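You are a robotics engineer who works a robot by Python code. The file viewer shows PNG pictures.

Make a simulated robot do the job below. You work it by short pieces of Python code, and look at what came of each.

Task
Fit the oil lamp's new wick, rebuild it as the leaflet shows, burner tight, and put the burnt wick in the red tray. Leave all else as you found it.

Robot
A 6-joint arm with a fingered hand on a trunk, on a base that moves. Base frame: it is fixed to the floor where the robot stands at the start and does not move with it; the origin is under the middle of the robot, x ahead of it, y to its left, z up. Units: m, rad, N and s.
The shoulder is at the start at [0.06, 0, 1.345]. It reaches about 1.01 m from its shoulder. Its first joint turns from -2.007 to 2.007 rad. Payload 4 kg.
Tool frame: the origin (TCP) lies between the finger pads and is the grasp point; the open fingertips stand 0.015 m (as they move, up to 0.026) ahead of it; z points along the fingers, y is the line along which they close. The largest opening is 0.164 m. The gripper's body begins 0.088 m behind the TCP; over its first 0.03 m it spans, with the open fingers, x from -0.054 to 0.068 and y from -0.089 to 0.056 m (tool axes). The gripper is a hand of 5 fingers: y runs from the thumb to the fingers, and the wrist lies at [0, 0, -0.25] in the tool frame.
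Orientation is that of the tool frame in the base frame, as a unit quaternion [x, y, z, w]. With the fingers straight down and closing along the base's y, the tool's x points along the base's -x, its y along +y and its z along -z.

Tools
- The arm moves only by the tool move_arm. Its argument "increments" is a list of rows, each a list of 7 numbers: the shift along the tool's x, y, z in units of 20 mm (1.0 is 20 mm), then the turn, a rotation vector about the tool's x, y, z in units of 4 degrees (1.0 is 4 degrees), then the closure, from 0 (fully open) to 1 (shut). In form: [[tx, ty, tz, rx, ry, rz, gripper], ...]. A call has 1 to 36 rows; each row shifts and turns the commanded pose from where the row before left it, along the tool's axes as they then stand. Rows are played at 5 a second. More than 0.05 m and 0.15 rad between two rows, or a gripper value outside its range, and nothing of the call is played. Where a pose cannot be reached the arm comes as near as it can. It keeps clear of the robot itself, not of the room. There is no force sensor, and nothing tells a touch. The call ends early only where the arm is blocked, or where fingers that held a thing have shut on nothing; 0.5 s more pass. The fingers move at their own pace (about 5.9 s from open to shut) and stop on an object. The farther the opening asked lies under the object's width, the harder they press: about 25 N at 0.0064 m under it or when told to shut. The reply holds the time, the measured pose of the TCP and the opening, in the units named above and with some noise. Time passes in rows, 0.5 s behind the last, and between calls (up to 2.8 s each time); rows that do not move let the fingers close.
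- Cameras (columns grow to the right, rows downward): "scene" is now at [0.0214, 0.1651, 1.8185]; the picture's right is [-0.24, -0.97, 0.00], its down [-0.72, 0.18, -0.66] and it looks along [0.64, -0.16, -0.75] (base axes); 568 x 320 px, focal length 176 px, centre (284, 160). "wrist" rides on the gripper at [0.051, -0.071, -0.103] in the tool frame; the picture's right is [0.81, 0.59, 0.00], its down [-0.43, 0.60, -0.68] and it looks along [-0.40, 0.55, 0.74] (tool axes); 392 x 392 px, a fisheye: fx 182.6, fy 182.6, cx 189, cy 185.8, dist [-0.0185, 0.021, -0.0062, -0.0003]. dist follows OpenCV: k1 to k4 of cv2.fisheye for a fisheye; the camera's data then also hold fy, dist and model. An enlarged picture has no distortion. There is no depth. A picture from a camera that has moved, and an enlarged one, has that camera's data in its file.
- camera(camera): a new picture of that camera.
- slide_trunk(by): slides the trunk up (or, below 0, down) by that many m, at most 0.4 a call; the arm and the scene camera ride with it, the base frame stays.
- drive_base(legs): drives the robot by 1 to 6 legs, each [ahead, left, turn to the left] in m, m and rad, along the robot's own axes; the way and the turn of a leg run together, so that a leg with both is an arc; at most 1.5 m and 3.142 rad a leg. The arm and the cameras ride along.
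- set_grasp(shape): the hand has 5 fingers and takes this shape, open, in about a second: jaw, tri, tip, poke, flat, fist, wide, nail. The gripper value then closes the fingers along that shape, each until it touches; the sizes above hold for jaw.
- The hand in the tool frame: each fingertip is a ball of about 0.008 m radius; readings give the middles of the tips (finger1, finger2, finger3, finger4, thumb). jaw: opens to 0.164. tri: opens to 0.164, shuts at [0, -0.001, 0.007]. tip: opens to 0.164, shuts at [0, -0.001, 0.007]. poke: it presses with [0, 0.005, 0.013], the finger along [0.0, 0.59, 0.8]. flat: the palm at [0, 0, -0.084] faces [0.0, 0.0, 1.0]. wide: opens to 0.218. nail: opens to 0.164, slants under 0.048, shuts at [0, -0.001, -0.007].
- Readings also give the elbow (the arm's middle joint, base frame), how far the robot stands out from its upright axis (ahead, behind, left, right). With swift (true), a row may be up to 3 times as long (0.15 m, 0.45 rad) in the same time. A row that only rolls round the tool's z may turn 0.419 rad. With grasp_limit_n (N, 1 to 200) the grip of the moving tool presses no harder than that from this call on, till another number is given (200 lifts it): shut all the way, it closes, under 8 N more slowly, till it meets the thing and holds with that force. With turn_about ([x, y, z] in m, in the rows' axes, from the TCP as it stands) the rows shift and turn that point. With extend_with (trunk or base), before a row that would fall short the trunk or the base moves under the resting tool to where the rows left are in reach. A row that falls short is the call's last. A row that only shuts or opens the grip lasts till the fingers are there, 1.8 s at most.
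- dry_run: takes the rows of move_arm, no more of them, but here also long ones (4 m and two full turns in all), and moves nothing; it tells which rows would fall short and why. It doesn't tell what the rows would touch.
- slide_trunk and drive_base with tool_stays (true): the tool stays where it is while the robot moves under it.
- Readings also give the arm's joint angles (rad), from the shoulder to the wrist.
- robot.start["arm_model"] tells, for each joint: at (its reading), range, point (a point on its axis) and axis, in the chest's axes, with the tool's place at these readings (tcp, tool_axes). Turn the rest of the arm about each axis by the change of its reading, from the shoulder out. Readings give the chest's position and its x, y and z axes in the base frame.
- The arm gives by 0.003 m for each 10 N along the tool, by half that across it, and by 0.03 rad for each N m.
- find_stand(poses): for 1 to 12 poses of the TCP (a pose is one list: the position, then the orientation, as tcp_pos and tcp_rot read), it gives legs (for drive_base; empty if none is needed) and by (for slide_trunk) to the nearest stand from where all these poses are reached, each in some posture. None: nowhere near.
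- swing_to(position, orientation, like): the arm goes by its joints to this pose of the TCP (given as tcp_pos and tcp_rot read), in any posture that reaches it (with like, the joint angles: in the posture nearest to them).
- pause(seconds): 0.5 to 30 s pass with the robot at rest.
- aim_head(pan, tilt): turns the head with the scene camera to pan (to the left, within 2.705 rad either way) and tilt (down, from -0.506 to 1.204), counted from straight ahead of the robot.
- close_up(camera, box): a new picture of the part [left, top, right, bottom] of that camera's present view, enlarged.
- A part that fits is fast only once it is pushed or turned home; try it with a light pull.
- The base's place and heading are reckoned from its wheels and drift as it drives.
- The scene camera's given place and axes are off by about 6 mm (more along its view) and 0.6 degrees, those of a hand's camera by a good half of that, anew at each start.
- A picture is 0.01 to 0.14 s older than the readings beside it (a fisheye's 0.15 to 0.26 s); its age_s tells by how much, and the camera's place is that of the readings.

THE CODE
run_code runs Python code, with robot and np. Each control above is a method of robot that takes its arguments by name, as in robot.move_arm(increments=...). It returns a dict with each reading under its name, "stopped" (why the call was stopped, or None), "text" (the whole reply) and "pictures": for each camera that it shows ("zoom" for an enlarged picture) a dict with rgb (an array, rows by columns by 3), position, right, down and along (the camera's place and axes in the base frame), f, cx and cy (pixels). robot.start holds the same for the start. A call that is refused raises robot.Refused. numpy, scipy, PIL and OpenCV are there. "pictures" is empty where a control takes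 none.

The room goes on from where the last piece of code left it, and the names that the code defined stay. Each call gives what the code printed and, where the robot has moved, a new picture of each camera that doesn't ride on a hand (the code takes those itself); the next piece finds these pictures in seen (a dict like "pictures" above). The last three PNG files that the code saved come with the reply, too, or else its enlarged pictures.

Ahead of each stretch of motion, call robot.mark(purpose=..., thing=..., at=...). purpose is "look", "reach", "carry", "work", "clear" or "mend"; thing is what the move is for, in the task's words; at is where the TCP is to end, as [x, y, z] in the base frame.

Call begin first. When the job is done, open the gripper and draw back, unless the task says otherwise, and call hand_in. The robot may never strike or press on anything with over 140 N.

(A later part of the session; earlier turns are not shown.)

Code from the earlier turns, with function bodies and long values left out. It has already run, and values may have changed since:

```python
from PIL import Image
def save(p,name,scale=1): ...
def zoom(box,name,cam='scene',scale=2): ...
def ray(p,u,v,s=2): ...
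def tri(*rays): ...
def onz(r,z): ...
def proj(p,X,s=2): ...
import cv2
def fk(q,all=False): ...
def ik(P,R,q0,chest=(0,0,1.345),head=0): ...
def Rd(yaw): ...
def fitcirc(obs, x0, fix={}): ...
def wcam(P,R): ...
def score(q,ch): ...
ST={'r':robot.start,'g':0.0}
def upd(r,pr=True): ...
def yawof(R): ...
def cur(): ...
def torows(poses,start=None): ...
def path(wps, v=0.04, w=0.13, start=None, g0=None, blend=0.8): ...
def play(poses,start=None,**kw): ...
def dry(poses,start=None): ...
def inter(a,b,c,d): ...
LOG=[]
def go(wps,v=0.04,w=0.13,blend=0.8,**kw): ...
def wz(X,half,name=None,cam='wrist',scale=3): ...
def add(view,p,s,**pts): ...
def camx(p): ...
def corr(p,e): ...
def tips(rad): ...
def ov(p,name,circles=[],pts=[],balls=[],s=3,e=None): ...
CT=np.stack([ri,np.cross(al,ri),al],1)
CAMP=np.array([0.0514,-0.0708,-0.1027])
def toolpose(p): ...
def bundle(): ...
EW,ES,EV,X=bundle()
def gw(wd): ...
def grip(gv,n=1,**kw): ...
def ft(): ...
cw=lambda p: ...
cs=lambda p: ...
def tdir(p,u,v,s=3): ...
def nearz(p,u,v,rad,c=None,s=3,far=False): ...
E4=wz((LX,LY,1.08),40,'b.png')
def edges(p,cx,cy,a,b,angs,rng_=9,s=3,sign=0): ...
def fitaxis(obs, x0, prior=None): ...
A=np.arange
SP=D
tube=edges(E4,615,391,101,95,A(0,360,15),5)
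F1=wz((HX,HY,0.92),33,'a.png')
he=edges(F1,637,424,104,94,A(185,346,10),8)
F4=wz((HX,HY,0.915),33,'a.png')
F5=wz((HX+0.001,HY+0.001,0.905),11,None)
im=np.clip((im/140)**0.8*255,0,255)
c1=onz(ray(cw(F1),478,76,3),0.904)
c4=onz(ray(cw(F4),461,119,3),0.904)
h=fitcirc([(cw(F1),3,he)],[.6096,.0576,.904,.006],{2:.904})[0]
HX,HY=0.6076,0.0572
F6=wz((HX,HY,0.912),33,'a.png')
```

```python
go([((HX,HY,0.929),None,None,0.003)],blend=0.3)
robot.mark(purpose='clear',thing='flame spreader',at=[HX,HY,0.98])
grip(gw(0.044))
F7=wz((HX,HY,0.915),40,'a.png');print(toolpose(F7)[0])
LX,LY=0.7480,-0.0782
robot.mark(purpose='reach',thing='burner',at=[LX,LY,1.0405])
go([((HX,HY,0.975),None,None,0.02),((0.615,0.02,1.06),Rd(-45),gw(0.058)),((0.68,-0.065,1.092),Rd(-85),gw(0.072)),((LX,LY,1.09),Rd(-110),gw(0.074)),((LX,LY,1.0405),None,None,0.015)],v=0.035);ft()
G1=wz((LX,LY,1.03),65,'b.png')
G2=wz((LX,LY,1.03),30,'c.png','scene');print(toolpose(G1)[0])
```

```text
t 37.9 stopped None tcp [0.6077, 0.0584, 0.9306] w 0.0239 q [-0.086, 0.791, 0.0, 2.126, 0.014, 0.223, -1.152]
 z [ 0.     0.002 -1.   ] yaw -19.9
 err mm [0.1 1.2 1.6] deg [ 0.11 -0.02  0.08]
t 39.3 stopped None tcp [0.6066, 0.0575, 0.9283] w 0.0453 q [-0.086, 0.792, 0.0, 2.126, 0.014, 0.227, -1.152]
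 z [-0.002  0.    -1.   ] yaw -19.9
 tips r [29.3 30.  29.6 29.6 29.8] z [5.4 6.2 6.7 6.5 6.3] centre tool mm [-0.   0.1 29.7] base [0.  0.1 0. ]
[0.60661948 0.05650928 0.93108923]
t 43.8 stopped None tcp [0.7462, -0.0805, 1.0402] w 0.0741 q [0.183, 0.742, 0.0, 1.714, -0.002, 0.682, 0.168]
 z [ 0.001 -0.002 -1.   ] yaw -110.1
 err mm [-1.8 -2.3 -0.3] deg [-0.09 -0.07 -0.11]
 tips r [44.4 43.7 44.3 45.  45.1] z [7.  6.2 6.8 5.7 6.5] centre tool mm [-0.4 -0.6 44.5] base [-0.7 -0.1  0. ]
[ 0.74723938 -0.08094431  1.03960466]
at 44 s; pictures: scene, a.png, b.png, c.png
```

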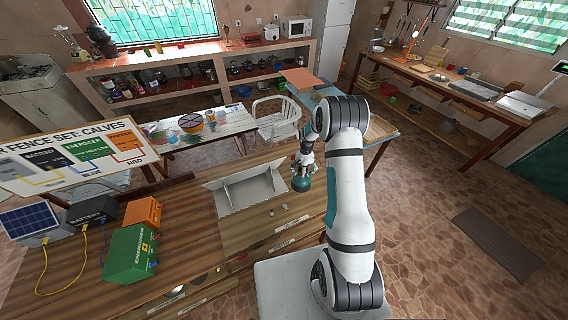

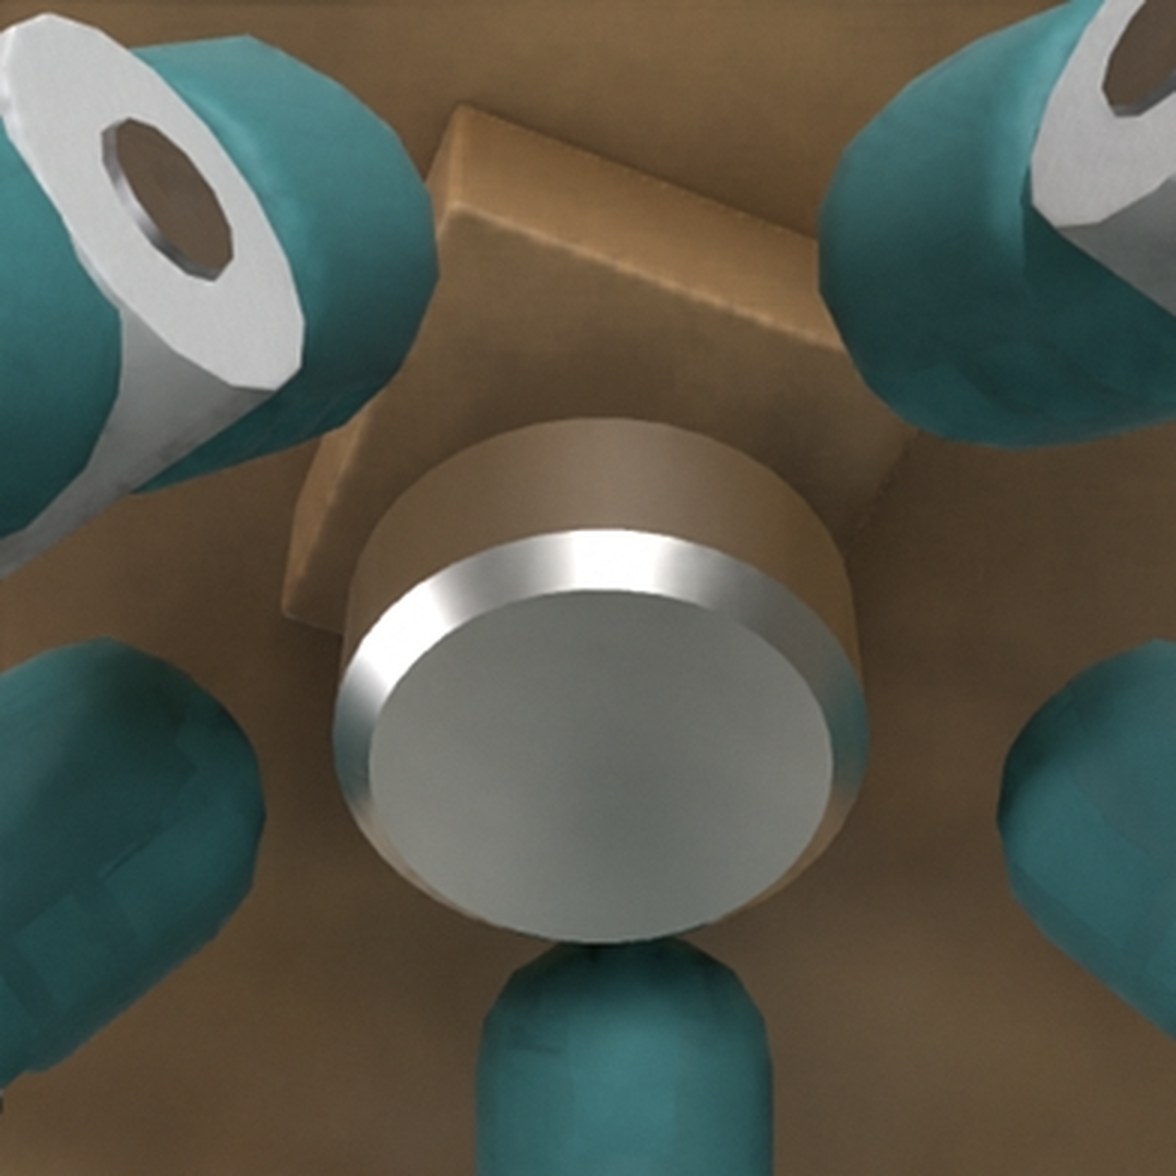

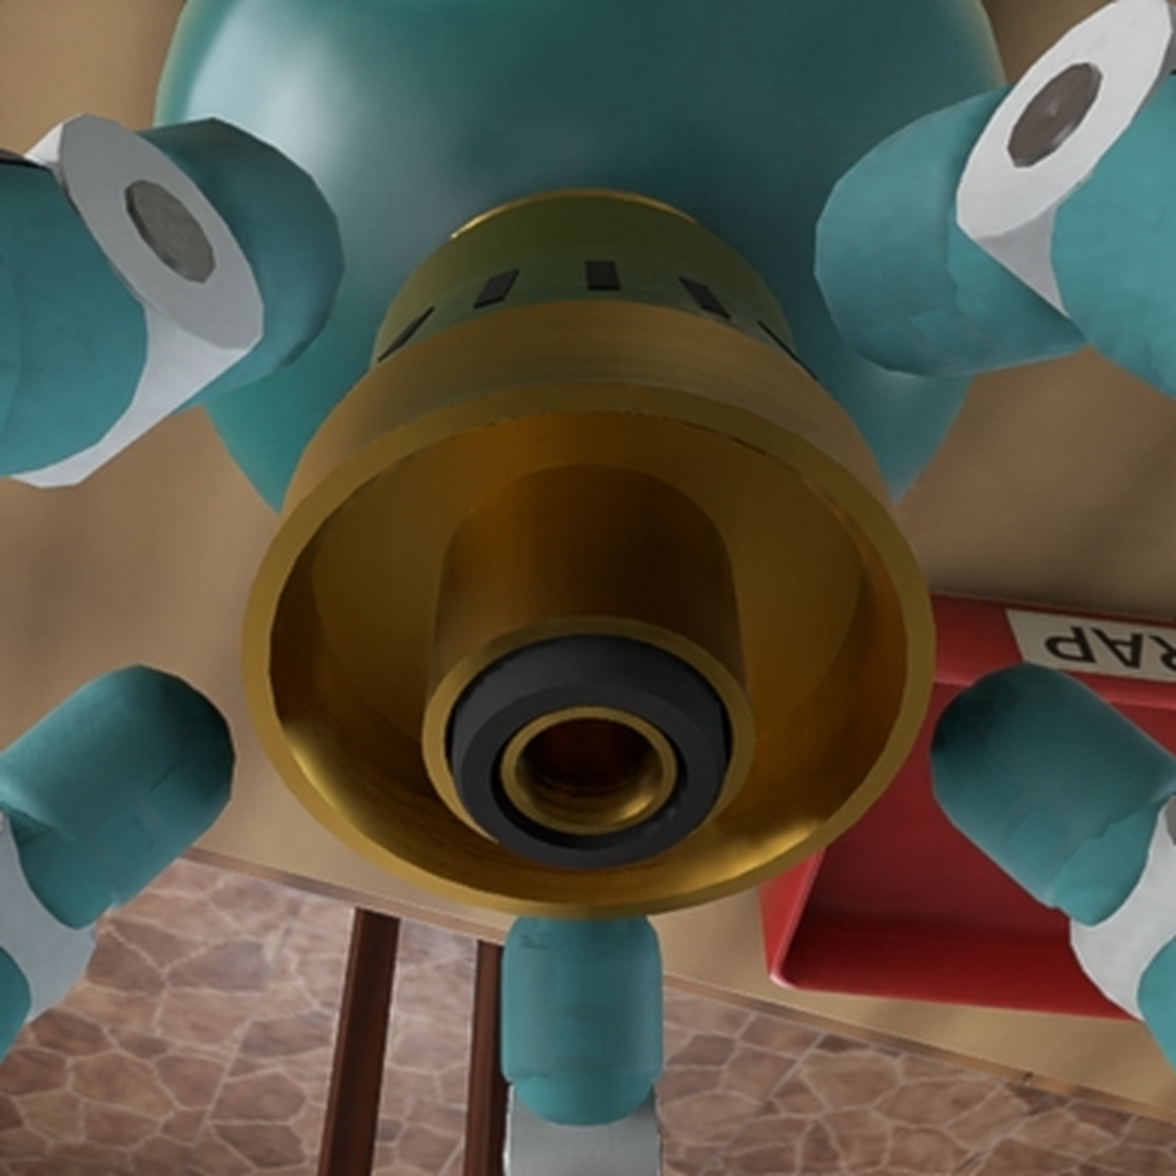

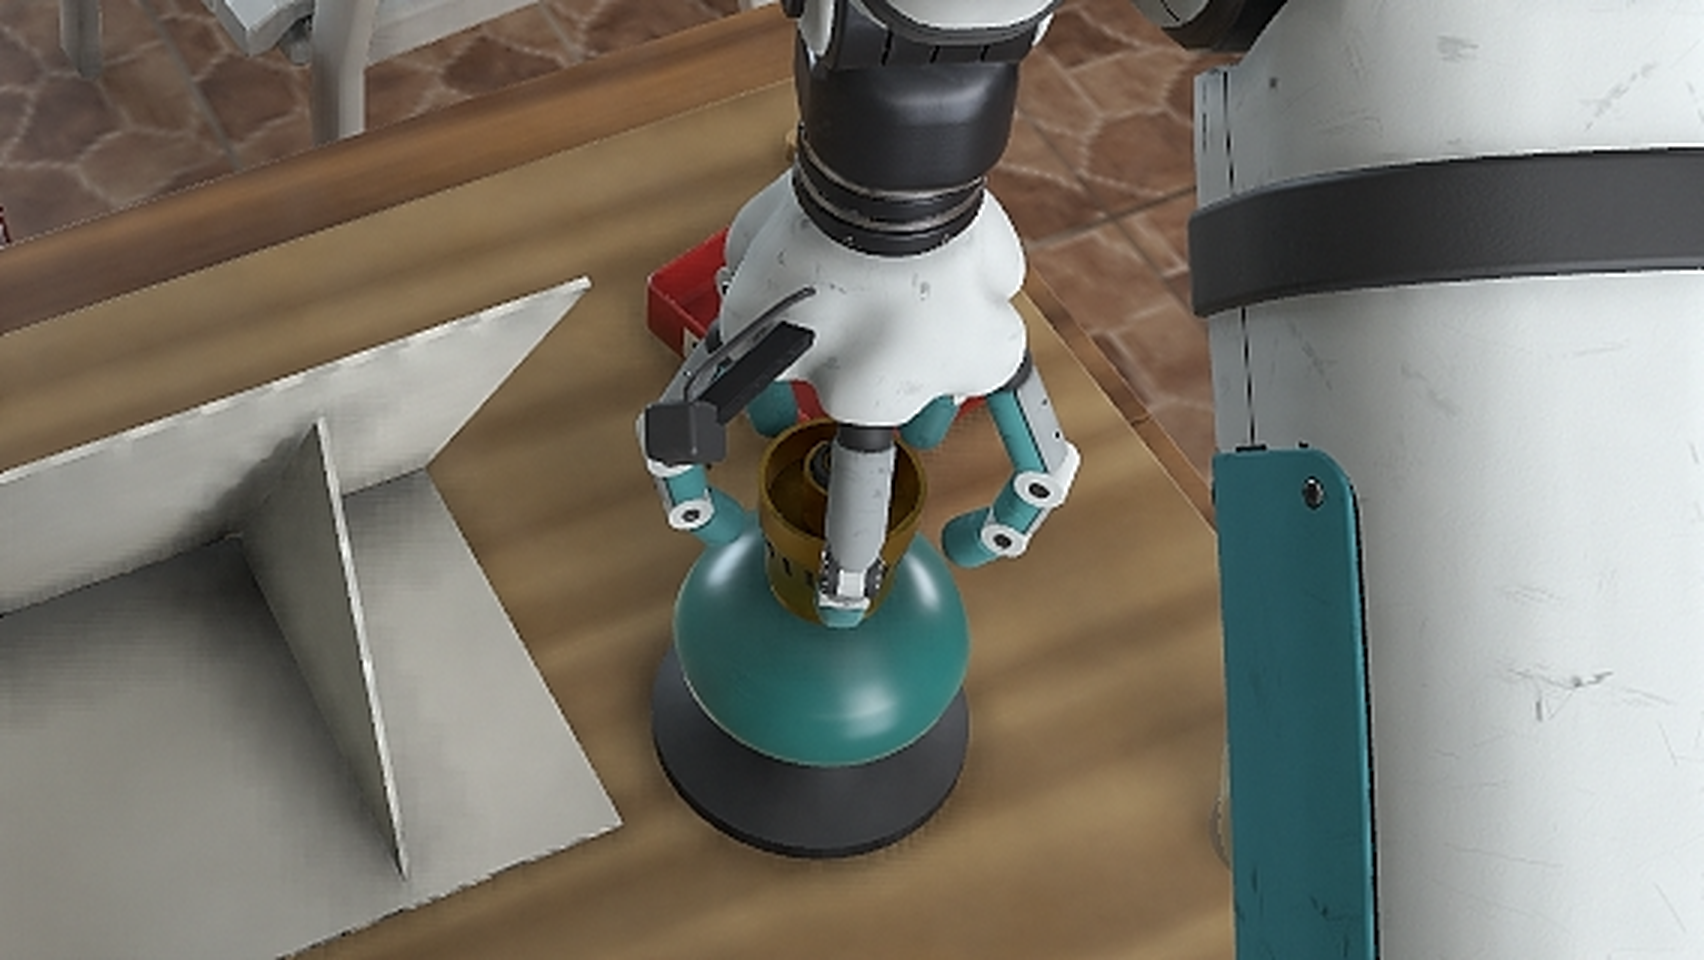

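```python
def cn(p):
    # wrist picture with the camera placed by the commanded pose (free of reading noise)
    P,R=p['cmd'];q=dict(p);q['position']=P+R@CAMP;q['right'],q['down'],q['along']=(R@CT).T;return corr(q,EW)
rimG=edges(G1,588,651,346,268,np.r_[A(140,221,10),A(320,400,10),A(60,121,10)],7)
rimE=edges(E4,614,300,409,400,np.r_[A(160,221,10),A(320,356,10)],8)
tubeG=edges(G1,589,769,88,64,A(0,360,20),5)
for zz in (1.0405,1.0415,1.0425): print(zz,fitcirc([(cn(G1),3,rimG)],[LX,LY,zz,.03],{2:zz}),fitcirc([(cn(E4),3,rimE)],[LX,LY,zz,.03],{2:zz}))
for zz in (1.0535,1.0545,1.0555): print(zz,fitcirc([(cn(G1),3,tubeG)],[LX,LY,zz,.007],{2:zz}),fitcirc([(cn(E4),3,tube)],[LX,LY,zz,.007],{2:zz}))
print('tube tri',tri(ray(cw(E4),615,391,3),ray(cw(G1),589,768,3)),tri(ray(cn(E4),615,391,3),ray(cn(G1),589,768,3)))
for c_,m,q,chp in LOG: print(c_[0].round(4),((m[0]-c_[0])*1000).round(1),((fk(q)[0]+[0.142,0.022,1.345]-c_[0])*1000).round(1),chp)
topF=edges(F7,601,766,231,176,np.r_[A(150,391,10),A(70,111,10)],7)
SPH=fitaxis([(cn(F7),topF,0,SP['r0'])],dict(x=HX,y=HY,z=0.929,tx=0,ty=0))
```

```text
1.0405 (array([ 0.7491, -0.0787,  1.0405,  0.0306]), 0.0001) (array([ 0.7489, -0.0783,  1.0405,  0.0303]), 0.0)
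1.0415 (array([ 0.7486, -0.078 ,  1.0415,  0.0303]), 0.0001) (array([ 0.7485, -0.0786,  1.0415,  0.0301]), 0.0)
1.0425 (array([ 0.7481, -0.0773,  1.0425,  0.03  ]), 0.0001) (array([ 0.7481, -0.0788,  1.0425,  0.0299]), 0.0)
1.0535 (array([ 0.7477, -0.0767,  1.0535,  0.0071]), 0.0) (array([ 0.7476, -0.0791,  1.0535,  0.0071]), 0.0)
1.0545 (array([ 0.7471, -0.0759,  1.0545,  0.007 ]), 0.0) (array([ 0.7472, -0.0794,  1.0545,  0.0071]), 0.0)
1.0555 (array([ 0.7466, -0.0752,  1.0555,  0.0069]), 0.0) (array([ 0.7468, -0.0797,  1.0555,  0.007 ]), 0.0)
tube tri (array([ 0.7468, -0.0781,  1.0539]), [0.0008, 0.0008]) (array([ 0.7487, -0.0783,  1.0507]), [0.0001, 0.0001])
[ 0.749 -0.069  1.235] [-1.8  1.2  1.9] [-3.9  1.9  2.9] [0.1439, 0.0232, 1.3448]
[ 0.7484 -0.0787  1.18  ] [-0.2 -0.3 -0.7] [-0.7 -0.   2. ] [0.1441, 0.0231, 1.3448]
[ 0.7484 -0.0787  1.255 ] [-0.3 -1.4 -0.3] [-1.6  0.1  1.6] [0.144, 0.0231, 1.3448]
[ 0.655 -0.233  1.051] [ 1.3 -0.9 -0.3] [0.5 0.6 1.9] [0.1425, 0.0211, 1.3453]
[ 0.7478 -0.0786  1.0728] [-0.5  0.7  0.4] [-1.6  1.2  1.9] [0.1434, 0.0213, 1.3454]
[ 0.7478 -0.0786  1.115 ] [ 0.3 -0.2 -1.2] [-1.5  1.8  1.3] [0.1434, 0.0213, 1.3454]
[0.608  0.0564 0.949 ] [-0.3 -0.7 -0.4] [-0.6  0.8  0.9] [0.1426, 0.022, 1.345]
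[0.6076 0.0566 0.9375] [ 0.7 -1.6  1.2] [-0.6 -0.1  1.6] [0.1426, 0.0222, 1.345]
[0.6076 0.0572 0.9325] [-0.4 -0.5 -0.7] [-0.6 -0.   1. ] [0.1429, 0.022, 1.345]
[0.6076 0.0572 0.929 ] [0.1 1.2 1.6] [-1.3  0.7  1.6] [0.1431, 0.0221, 1.345]
[ 0.748  -0.0782  1.0405] [-1.8 -2.3 -0.3] [-2.  -0.6  0.8] [0.1427, 0.021, 1.3445]
{'x': 0.6117, 'y': 0.0585, 'z': 0.9272, 'tx': -0.0035, 'ty': 0.0036} rms 0.25
at 44 s; pictures: none, as the robot has not moved
```

```python
LX,LY=0.7482,-0.0777
go([((LX,LY,1.0408),None,gw(0.068))],blend=0)
grip(1,grasp_limit_n=20)
H0=wz((LX,LY,1.045),38,'a.png');S0=wz((LX,LY,0.95),20,None,'scene')
robot.mark(purpose='work',thing='burner',at=[LX,LY,1.042])
go([((LX,LY,1.0412),Rd(-55),None)],w=0.14);ft()
H1=wz((LX,LY,1.045),38,'b.png');S1=wz((LX,LY,0.95),20,None,'scene')
Image.fromarray(np.vstack([S0['rgb'],S1['rgb']]).astype(np.uint8)).resize((1136,1280),Image.LANCZOS).save('c.png')
```

```text
t 44.6 stopped None tcp [0.7472, -0.0784, 1.0404] w 0.0689 q [0.182, 0.742, 0.0, 1.712, -0.002, 0.684, 0.169]
 z [ 0.001 -0.002 -1.   ] yaw -110.1
 err mm [-1.  -0.7 -0.4] deg [-0.09 -0.07 -0.11]
t 46.7 stopped None tcp [0.7474, -0.0786, 1.0386] w 0.054 q [0.182, 0.744, 0.0, 1.712, 0.0, 0.686, 0.168]
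 z [-0.    -0.003 -1.   ] yaw -110.1
 tips r [33.5 33.5 33.5 32.4 33.4] z [6.4 6.5 6.3 5.6 6.1] centre tool mm [ 0.4  0.2 33.2] base [0.3 0.3 0. ]
t 49.5 stopped None tcp [0.7474, -0.0783, 1.0389] w 0.0537 q [0.182, 0.742, 0.0, 1.712, 0.0, 0.688, -0.792]
 z [-0.002  0.001 -1.   ] yaw -55.0
 err mm [-0.8 -0.6 -2.3] deg [ 0.05  0.1  -0.03]
 tips r [33.5 33.5 33.5 32.4 32.9] z [6.4 6.5 6.3 5.6 6.5] centre tool mm [ 0.4  0.4 33.1] base [0.1 0.6 0. ]
at 49 s; pictures: scene, a.png, b.png, c.png
```

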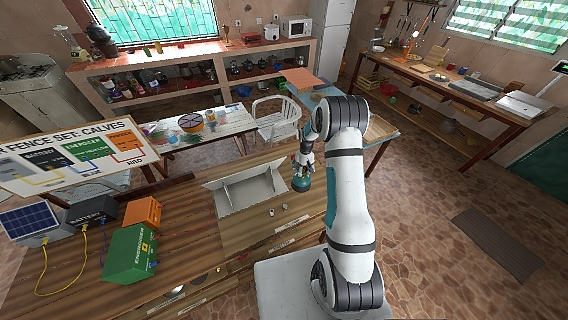

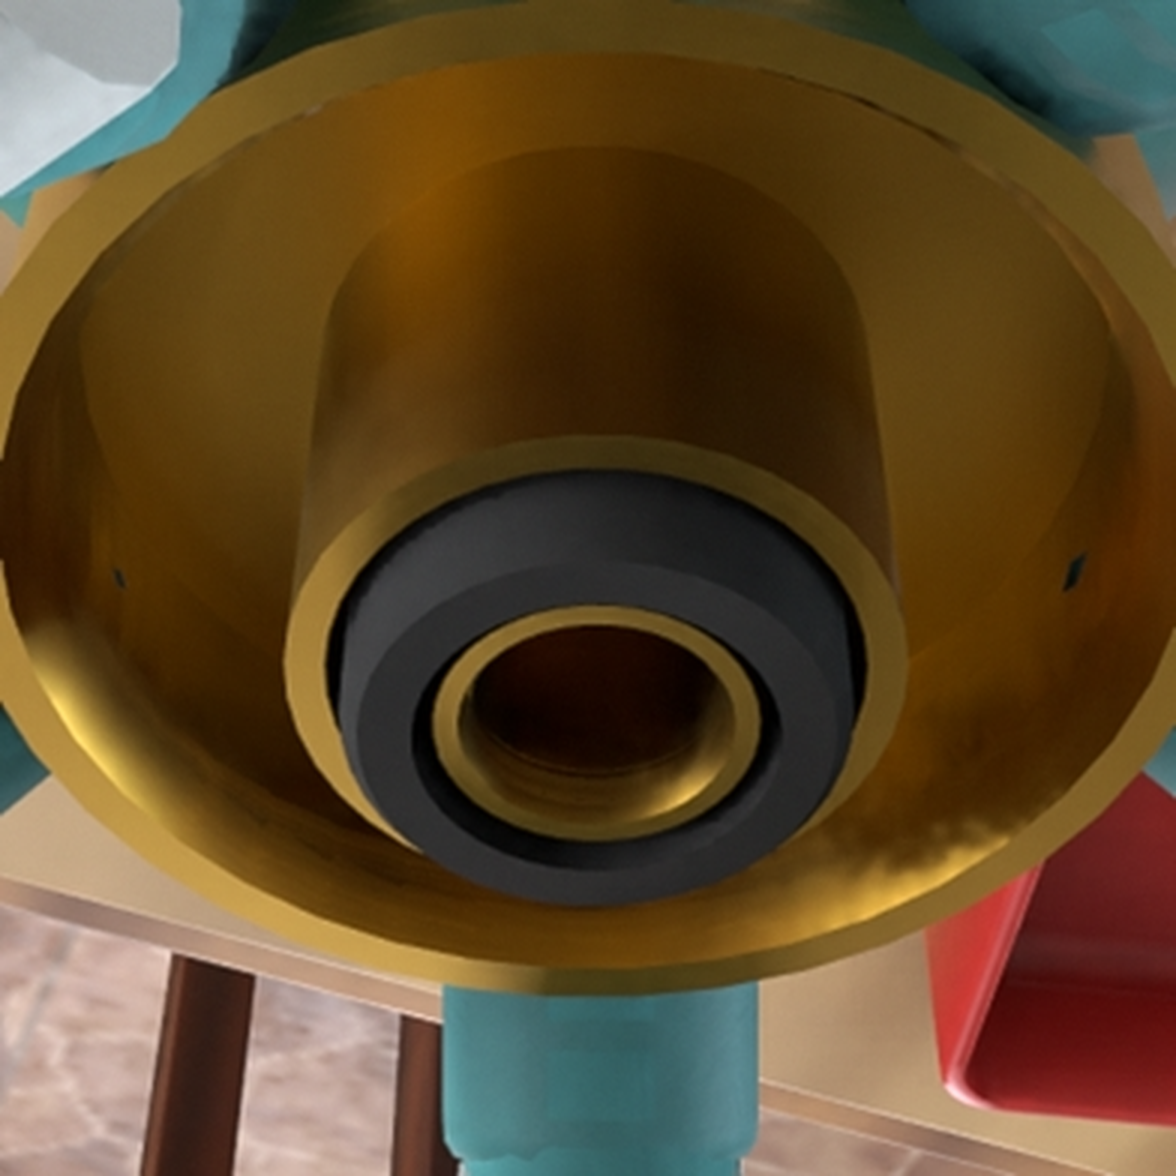

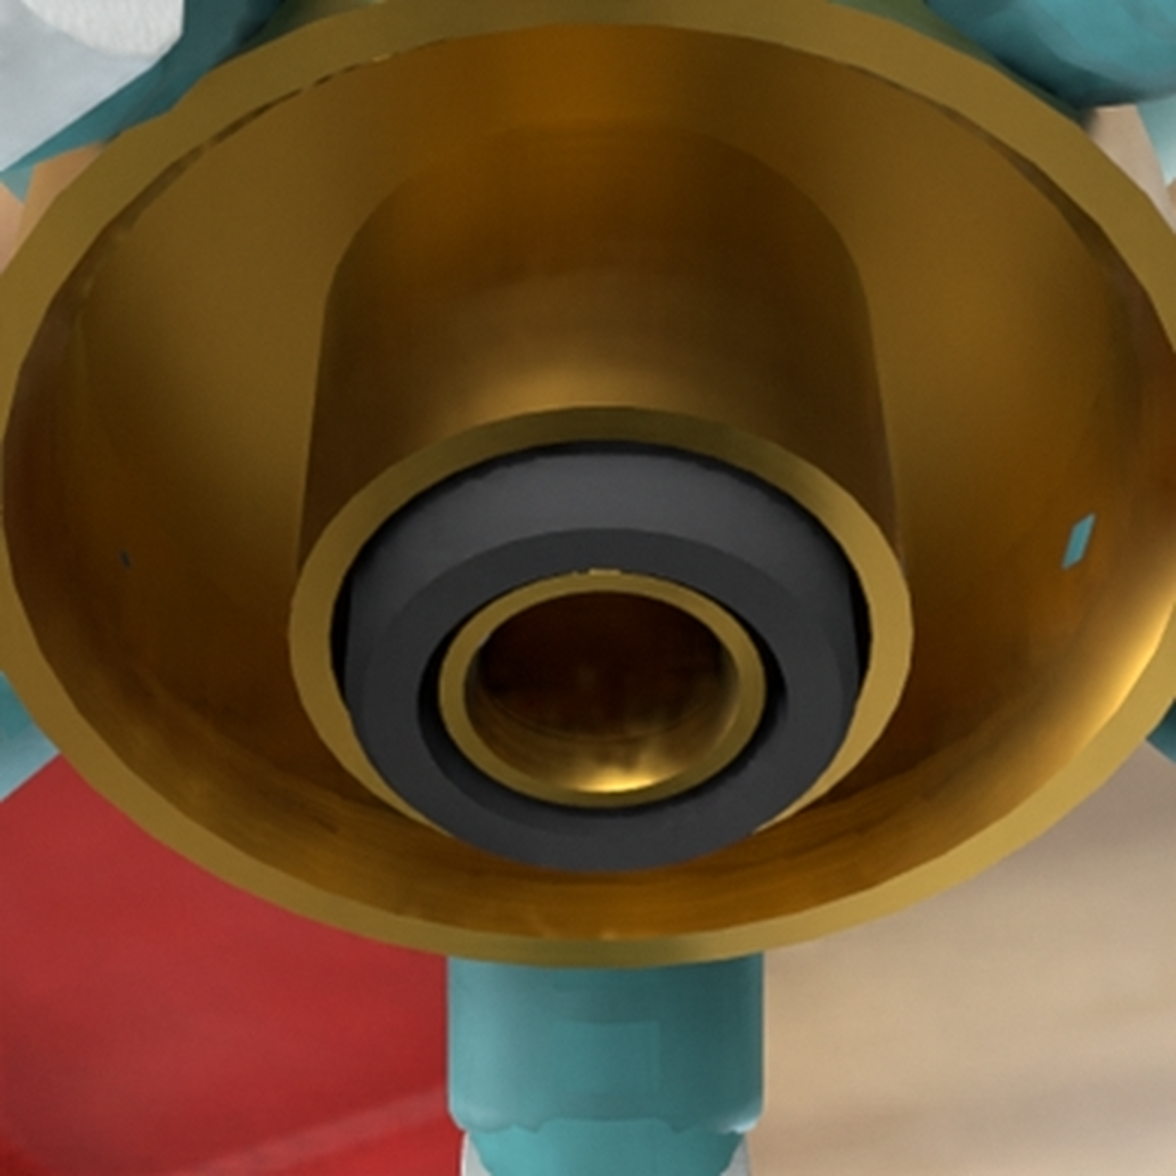

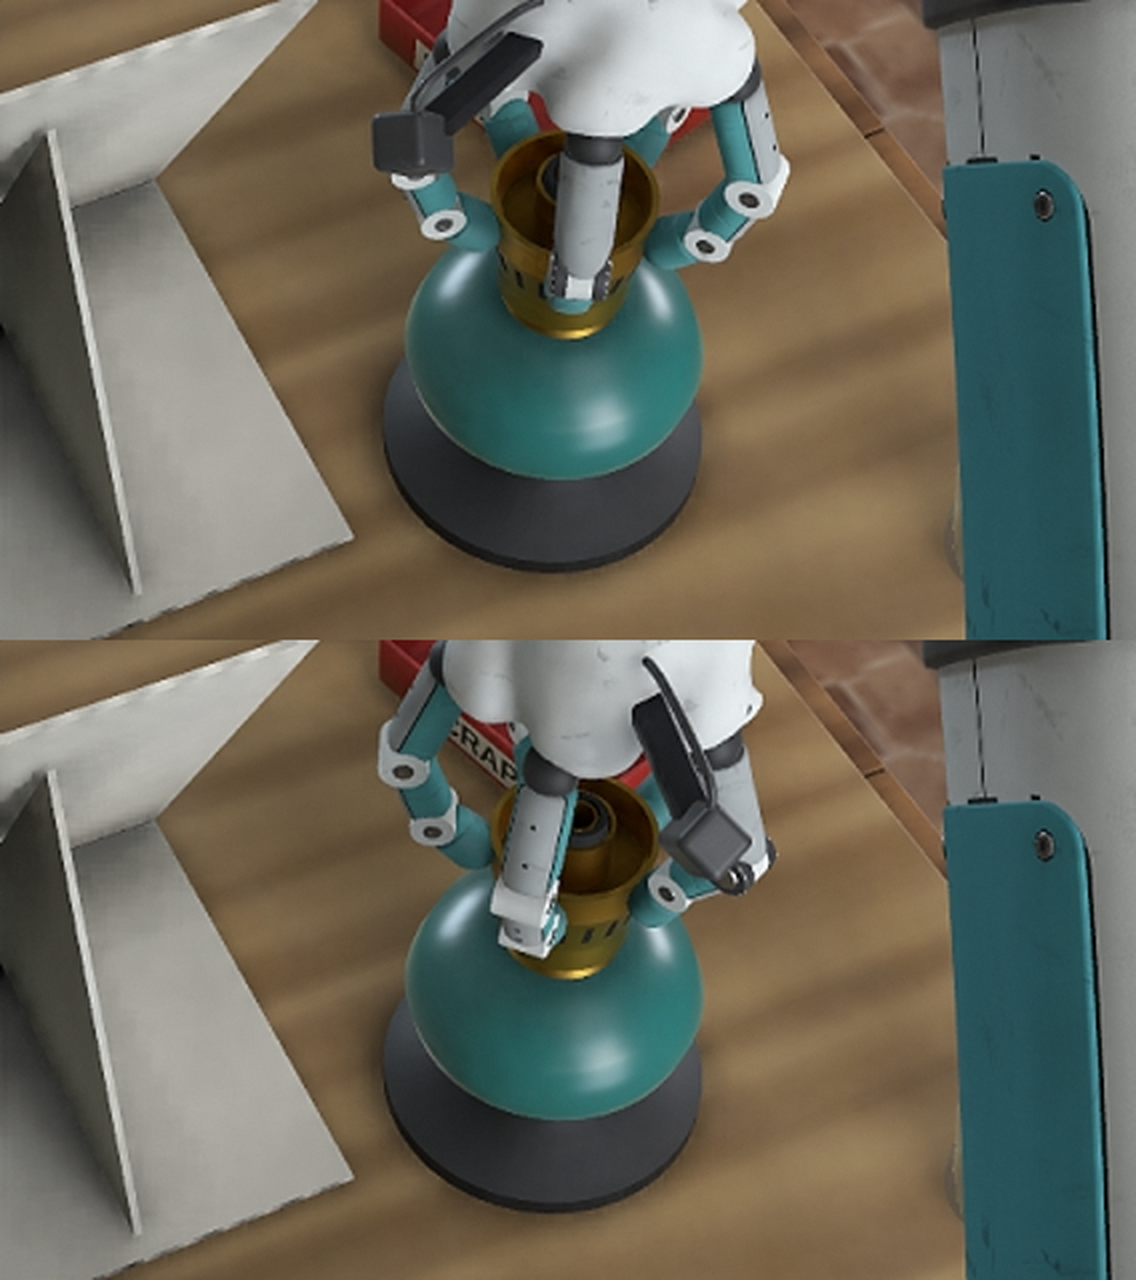

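```python
def roll(y1,dz=0,g1=None,wmax=0.3,**kw):
    P,R=ST['cmd'];y0=yawof(R);tot=np.radians(y1-y0);n=max(2,int(np.ceil(abs(tot)/wmax))+1)
    wts=np.ones(n);wts[0]=wts[-1]=0.5;wts/=wts.sum();g0=ST['g'];g1=g0 if g1 is None else g1
    rows=[[0,0,float(-dz*k/0.02),0,0,float(-np.degrees(tot)*k/4),float(g1)] for k in wts]
    r=robot.move_arm(increments=rows,**kw);upd(r);ST['g']=g1;ST['cmd']=(P+[0,0,dz],Rd(y1))
    if r['stopped']:print(r['text'])
    return r
def tubeh(p,cx,cy,a=163,b=118,sv=None):
    # tube top and sleeve edge in picture angles
    e=edges(p,cx,cy,a,b,A(0,360,15),8);el=cv2.fitEllipse(e.astype(np.float32));s_=edges(p,cx,sv+230,310,230,A(255,286,5),8)
    return np.round(el[0],1),round(float(s_[:,1].min()),1),tdir(p,*el[0]),round(float(el[0][1]-s_[:,1].mean())/p['f']*1000,1)
print(tubeh(H0,597,722,sv=434),tubeh(H1,602,688,sv=406))
roll(65,0.001,wmax=0.145);ft()
H2=wz((LX,LY,1.046),38,'a.png');S2=wz((LX,LY,0.97),20,'b.png','scene',2)
```

```text
(array([596. , 722.7]), 434.6, array([0.0085, 0.0211]), 313.7) (array([601.5, 689. ]), 405.8, array([0.0108, 0.0203]), 307.2)
t 53.0 stopped None tcp [0.7478, -0.0793, 1.0401] w 0.0533 q [0.18, 0.745, 0.0, 1.705, -0.002, 0.695, -2.889]
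 z [-0.007  0.    -1.   ] yaw 65.2
 tips r [32.4 34.8 34.3 33.3 32.9] z [6.2 5.9 5.7 5.2 6.5] centre tool mm [-0.2  1.1 33.5] base [-0.9  0.6  0. ]
at 53 s; pictures: scene, a.png, b.png
```

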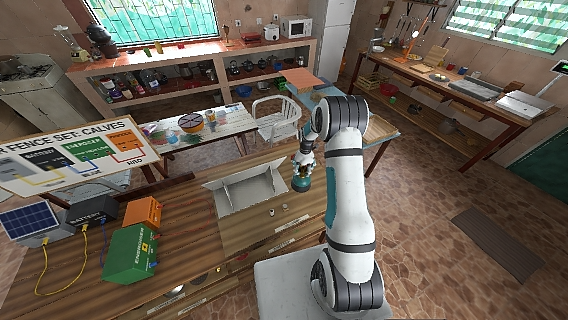

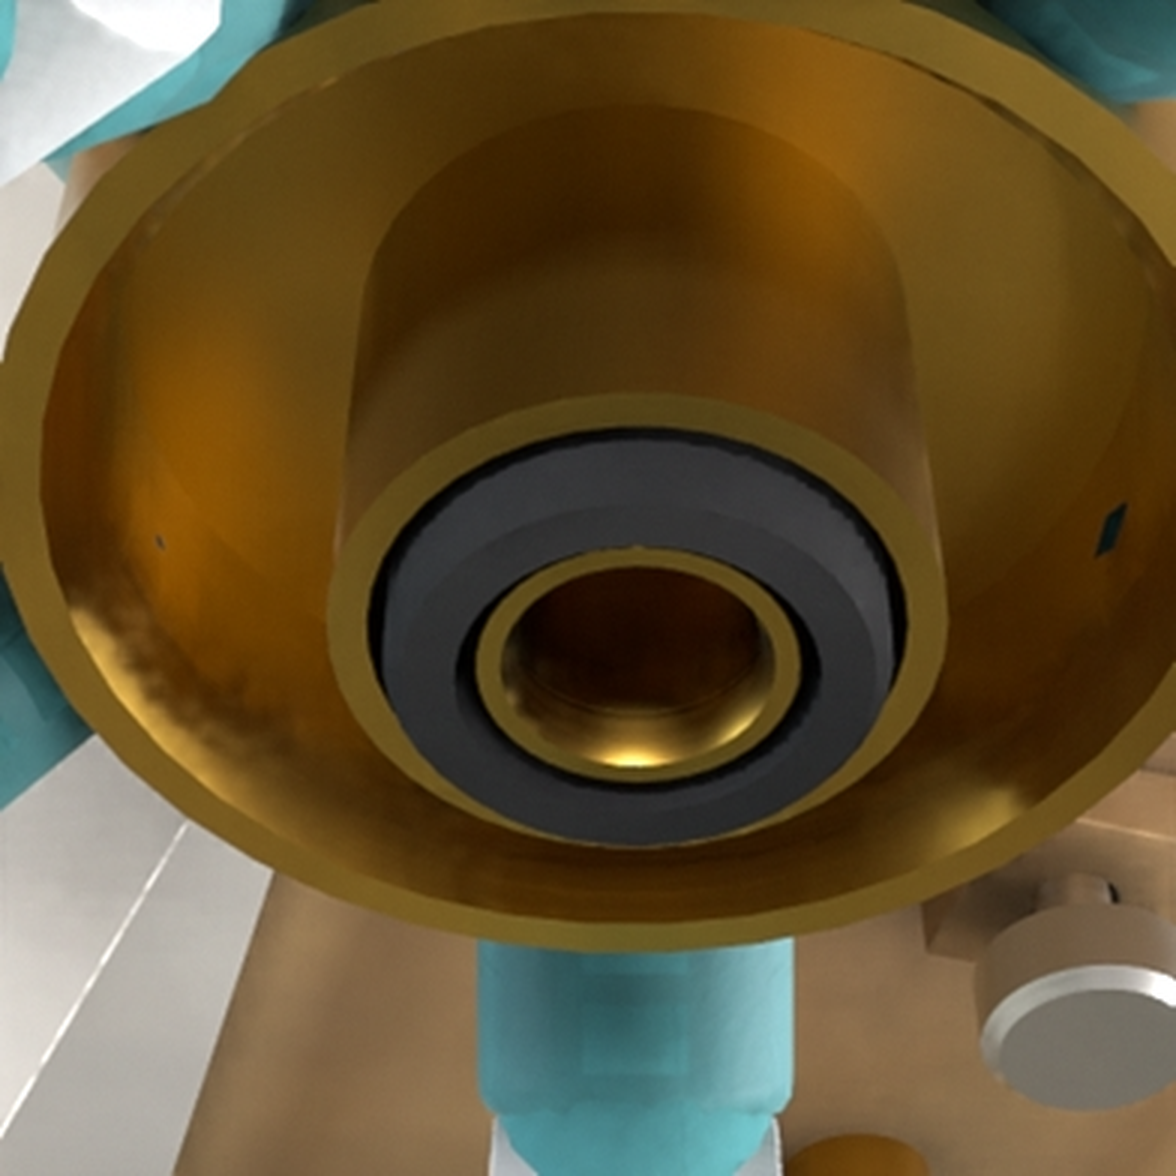

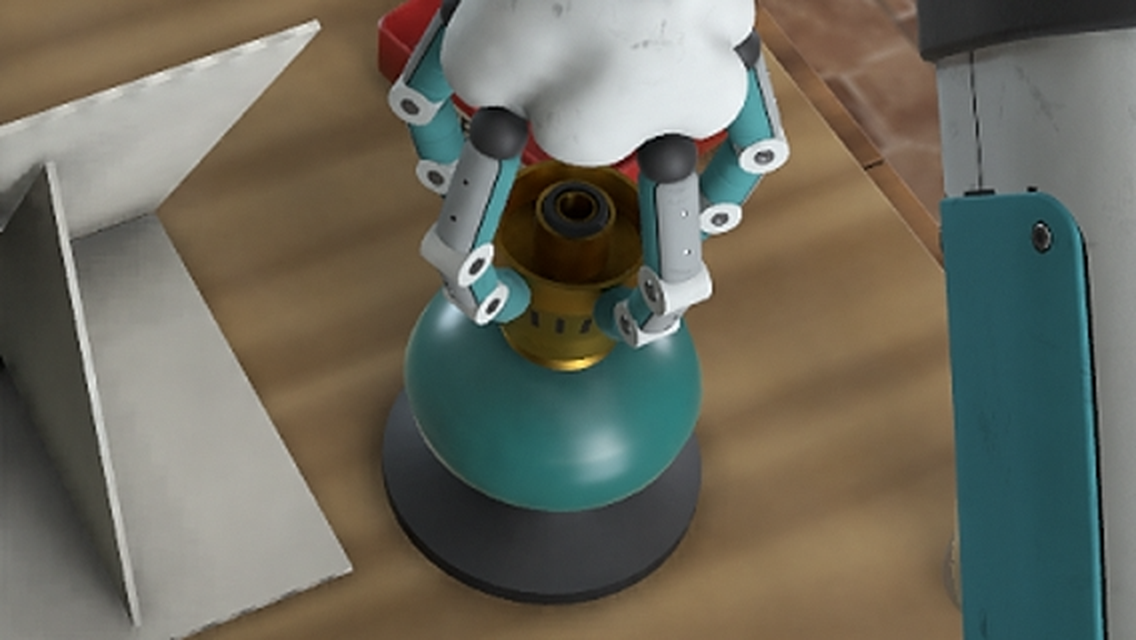

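```python
print(tubeh(H2,638,665,sv=393))
def rollrows(y0,y1,dz,gv,wmax):
    tot=np.radians(y1-y0);n=max(2,int(np.ceil(abs(tot)/wmax))+1);wts=np.ones(n);wts[0]=wts[-1]=0.5;wts/=wts.sum()
    return [[0,0,float(-dz*k/0.02),0,0,float(-np.degrees(tot)*k/4),float(gv)] for k in wts]
def stroke(ya,yb,dz,lim=20,dz0=0,wmax=0.148):
    P,R=ST['cmd'];go_=gw(0.071)
    rows=[[0,0,0,0,0,0,go_]]+([[0,0,-dz0/0.02,0,0,0,go_]] if dz0 else [])+rollrows(yawof(R),ya,0,go_,0.4)+[[0,0,0,0,0,0,1]]
    r=upd(robot.move_arm(increments=rows,grasp_limit_n=lim));ST['g']=1;ST['cmd']=(P+[0,0,dz0],Rd(ya));ft()
    pa=wz((LX,LY,1.047),38,'a.png',scale=2)
    if r['stopped']: print(r['text']);return pa,None
    roll(yb,dz,wmax=wmax);ft()
    return pa,wz((LX,LY,1.047),38,'b.png')
H3,H4=stroke(-116,67,0.001,lim=15)
S2=wz((LX,LY,0.97),20,'c.png','scene',2)
```

```text
(array([637.6, 664.2]), 392.2, array([0.0123, 0.0173]), 294.5)
t 58.0 stopped None tcp [0.7487, -0.0792, 1.0433] w 0.0555 q [0.182, 0.738, 0.0, 1.709, 0.0, 0.696, 0.271]
 z [-0.004 -0.    -1.   ] yaw -116.0
 tips r [33.8 33.8 33.1 34.  33.4] z [6.5 5.8 6.  6.2 6.2] centre tool mm [ 0.1 -0.1 33.6] base [-0.1  0.1  0. ]
t 63.0 stopped None tcp [0.7477, -0.0786, 1.0441] w 0.055 q [0.182, 0.738, 0.0, 1.707, 0.003, 0.698, -2.93]
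 z [-0.003  0.001 -1.   ] yaw 67.3
 tips r [33.4 33.3 34.4 33.8 32.7] z [5.9 6.1 5.1 5.8 5.4] centre tool mm [-0.4  0.5 33.5] base [-0.3  0.6  0. ]
at 63 s; pictures: scene, a.png, b.png, c.png
```

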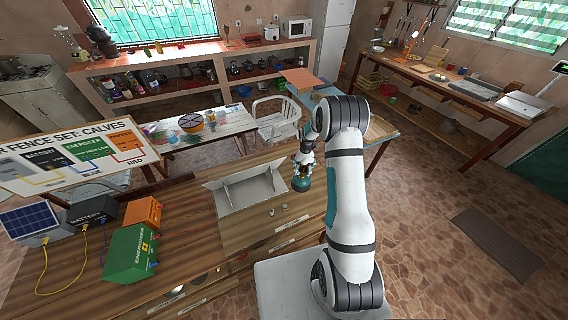

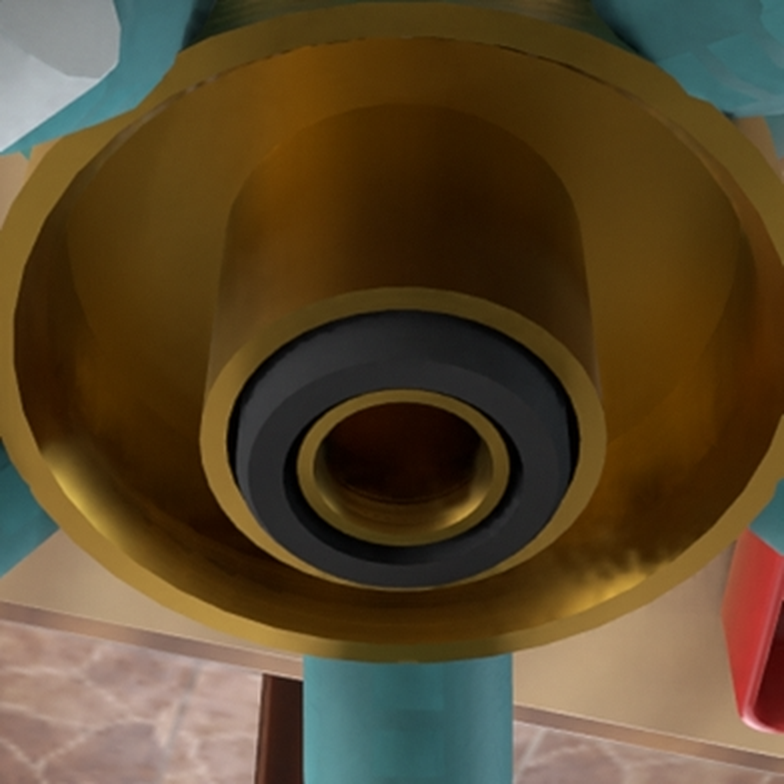

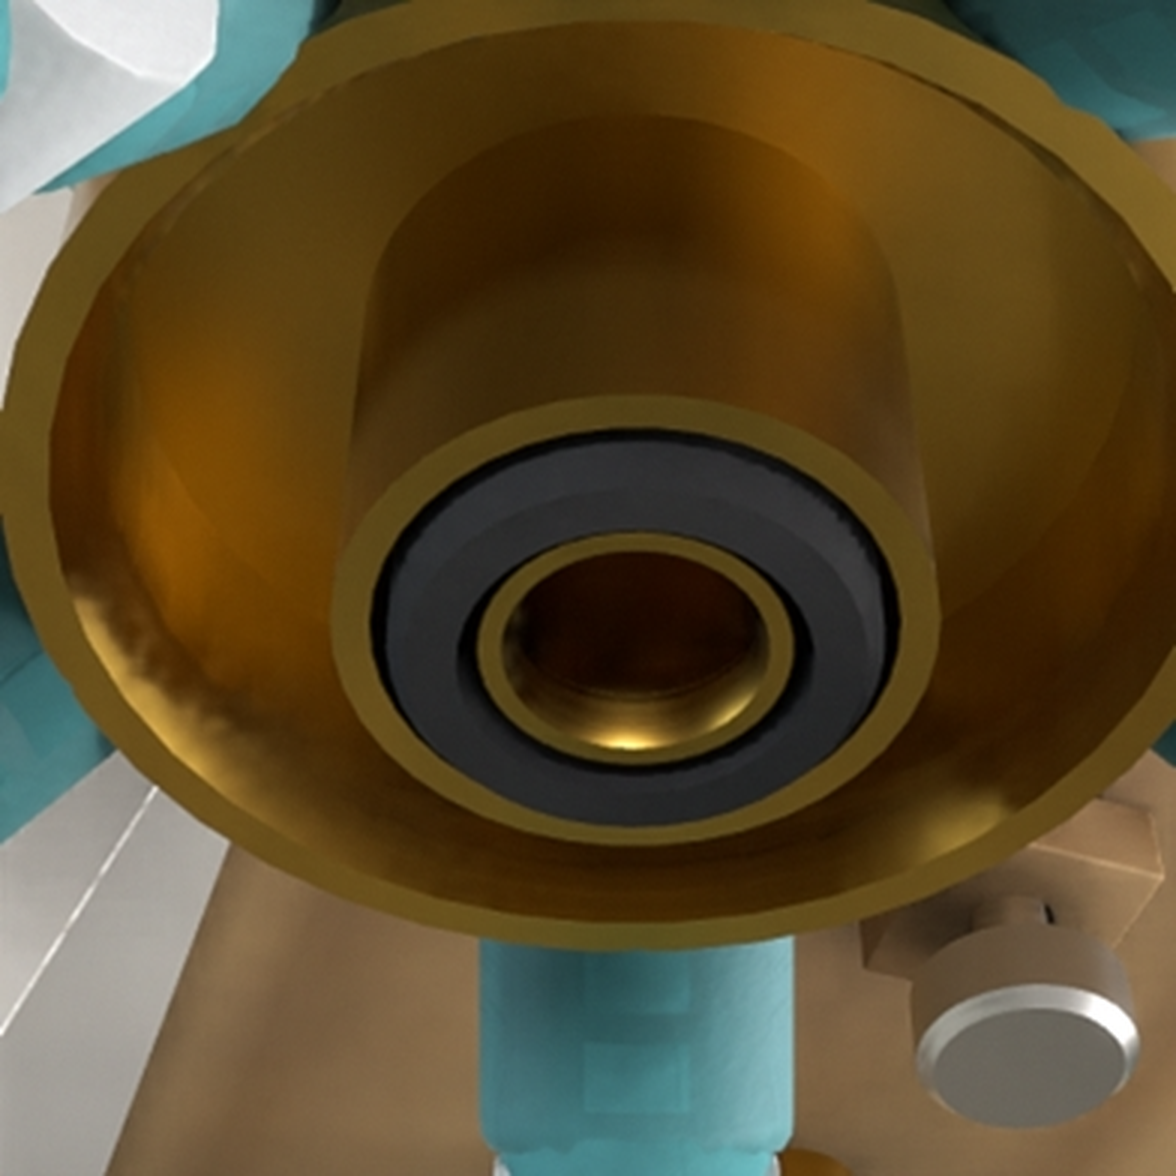

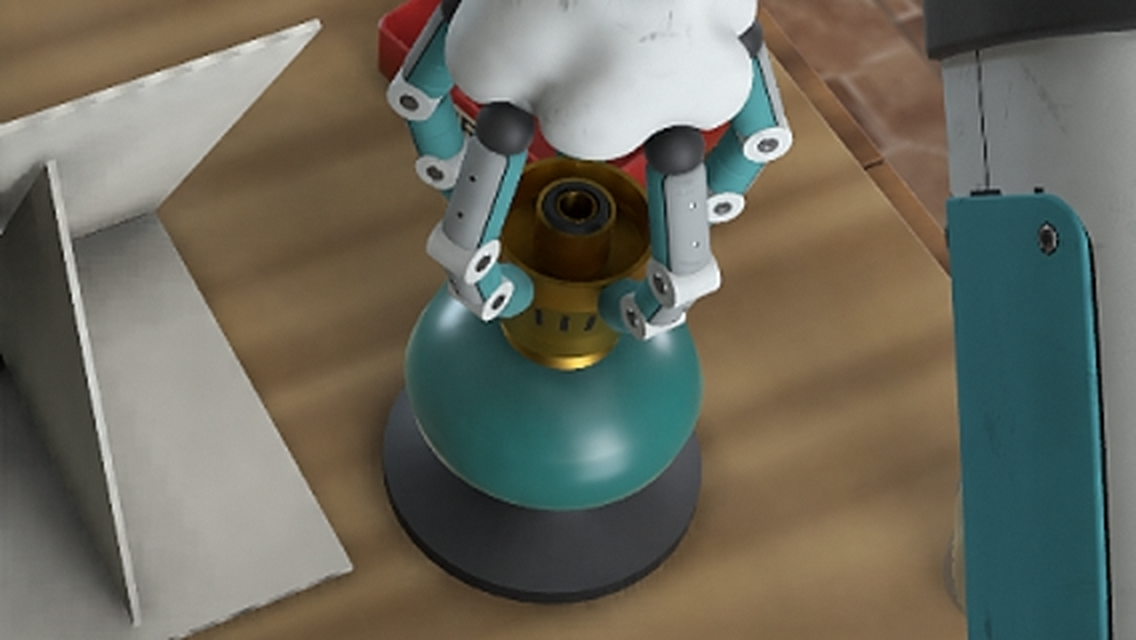

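```python
print(tubeh(H4,636,648,158,116,sv=394))
P,R=ST['cmd'];go([(P+[0,0,0.0025],None,None,0.0015)],blend=0);ft()
H5=wz((LX,LY,1.049),38,'a.png');S3=wz((LX,LY,0.97),20,'b.png','scene',2)
```

```text
(array([635. , 648.1]), 394.8, array([ 0.0114, -0.0002]), 275.4)
t 63.6 stopped None tcp [0.7475, -0.0785, 1.0444] w 0.055 q [0.183, 0.735, 0.0, 1.71, 0.003, 0.698, -2.93]
 z [-0.002  0.003 -1.   ] yaw 67.2
 err mm [-0.7 -0.8 -1.3] deg [0.19 0.13 0.16]
 tips r [33.4 33.3 34.4 33.8 32.1] z [5.9 6.1 5.1 5.8 5.7] centre tool mm [-0.4  0.8 33.4] base [-0.5  0.7  0. ]
at 64 s; pictures: scene, a.png, b.png
```

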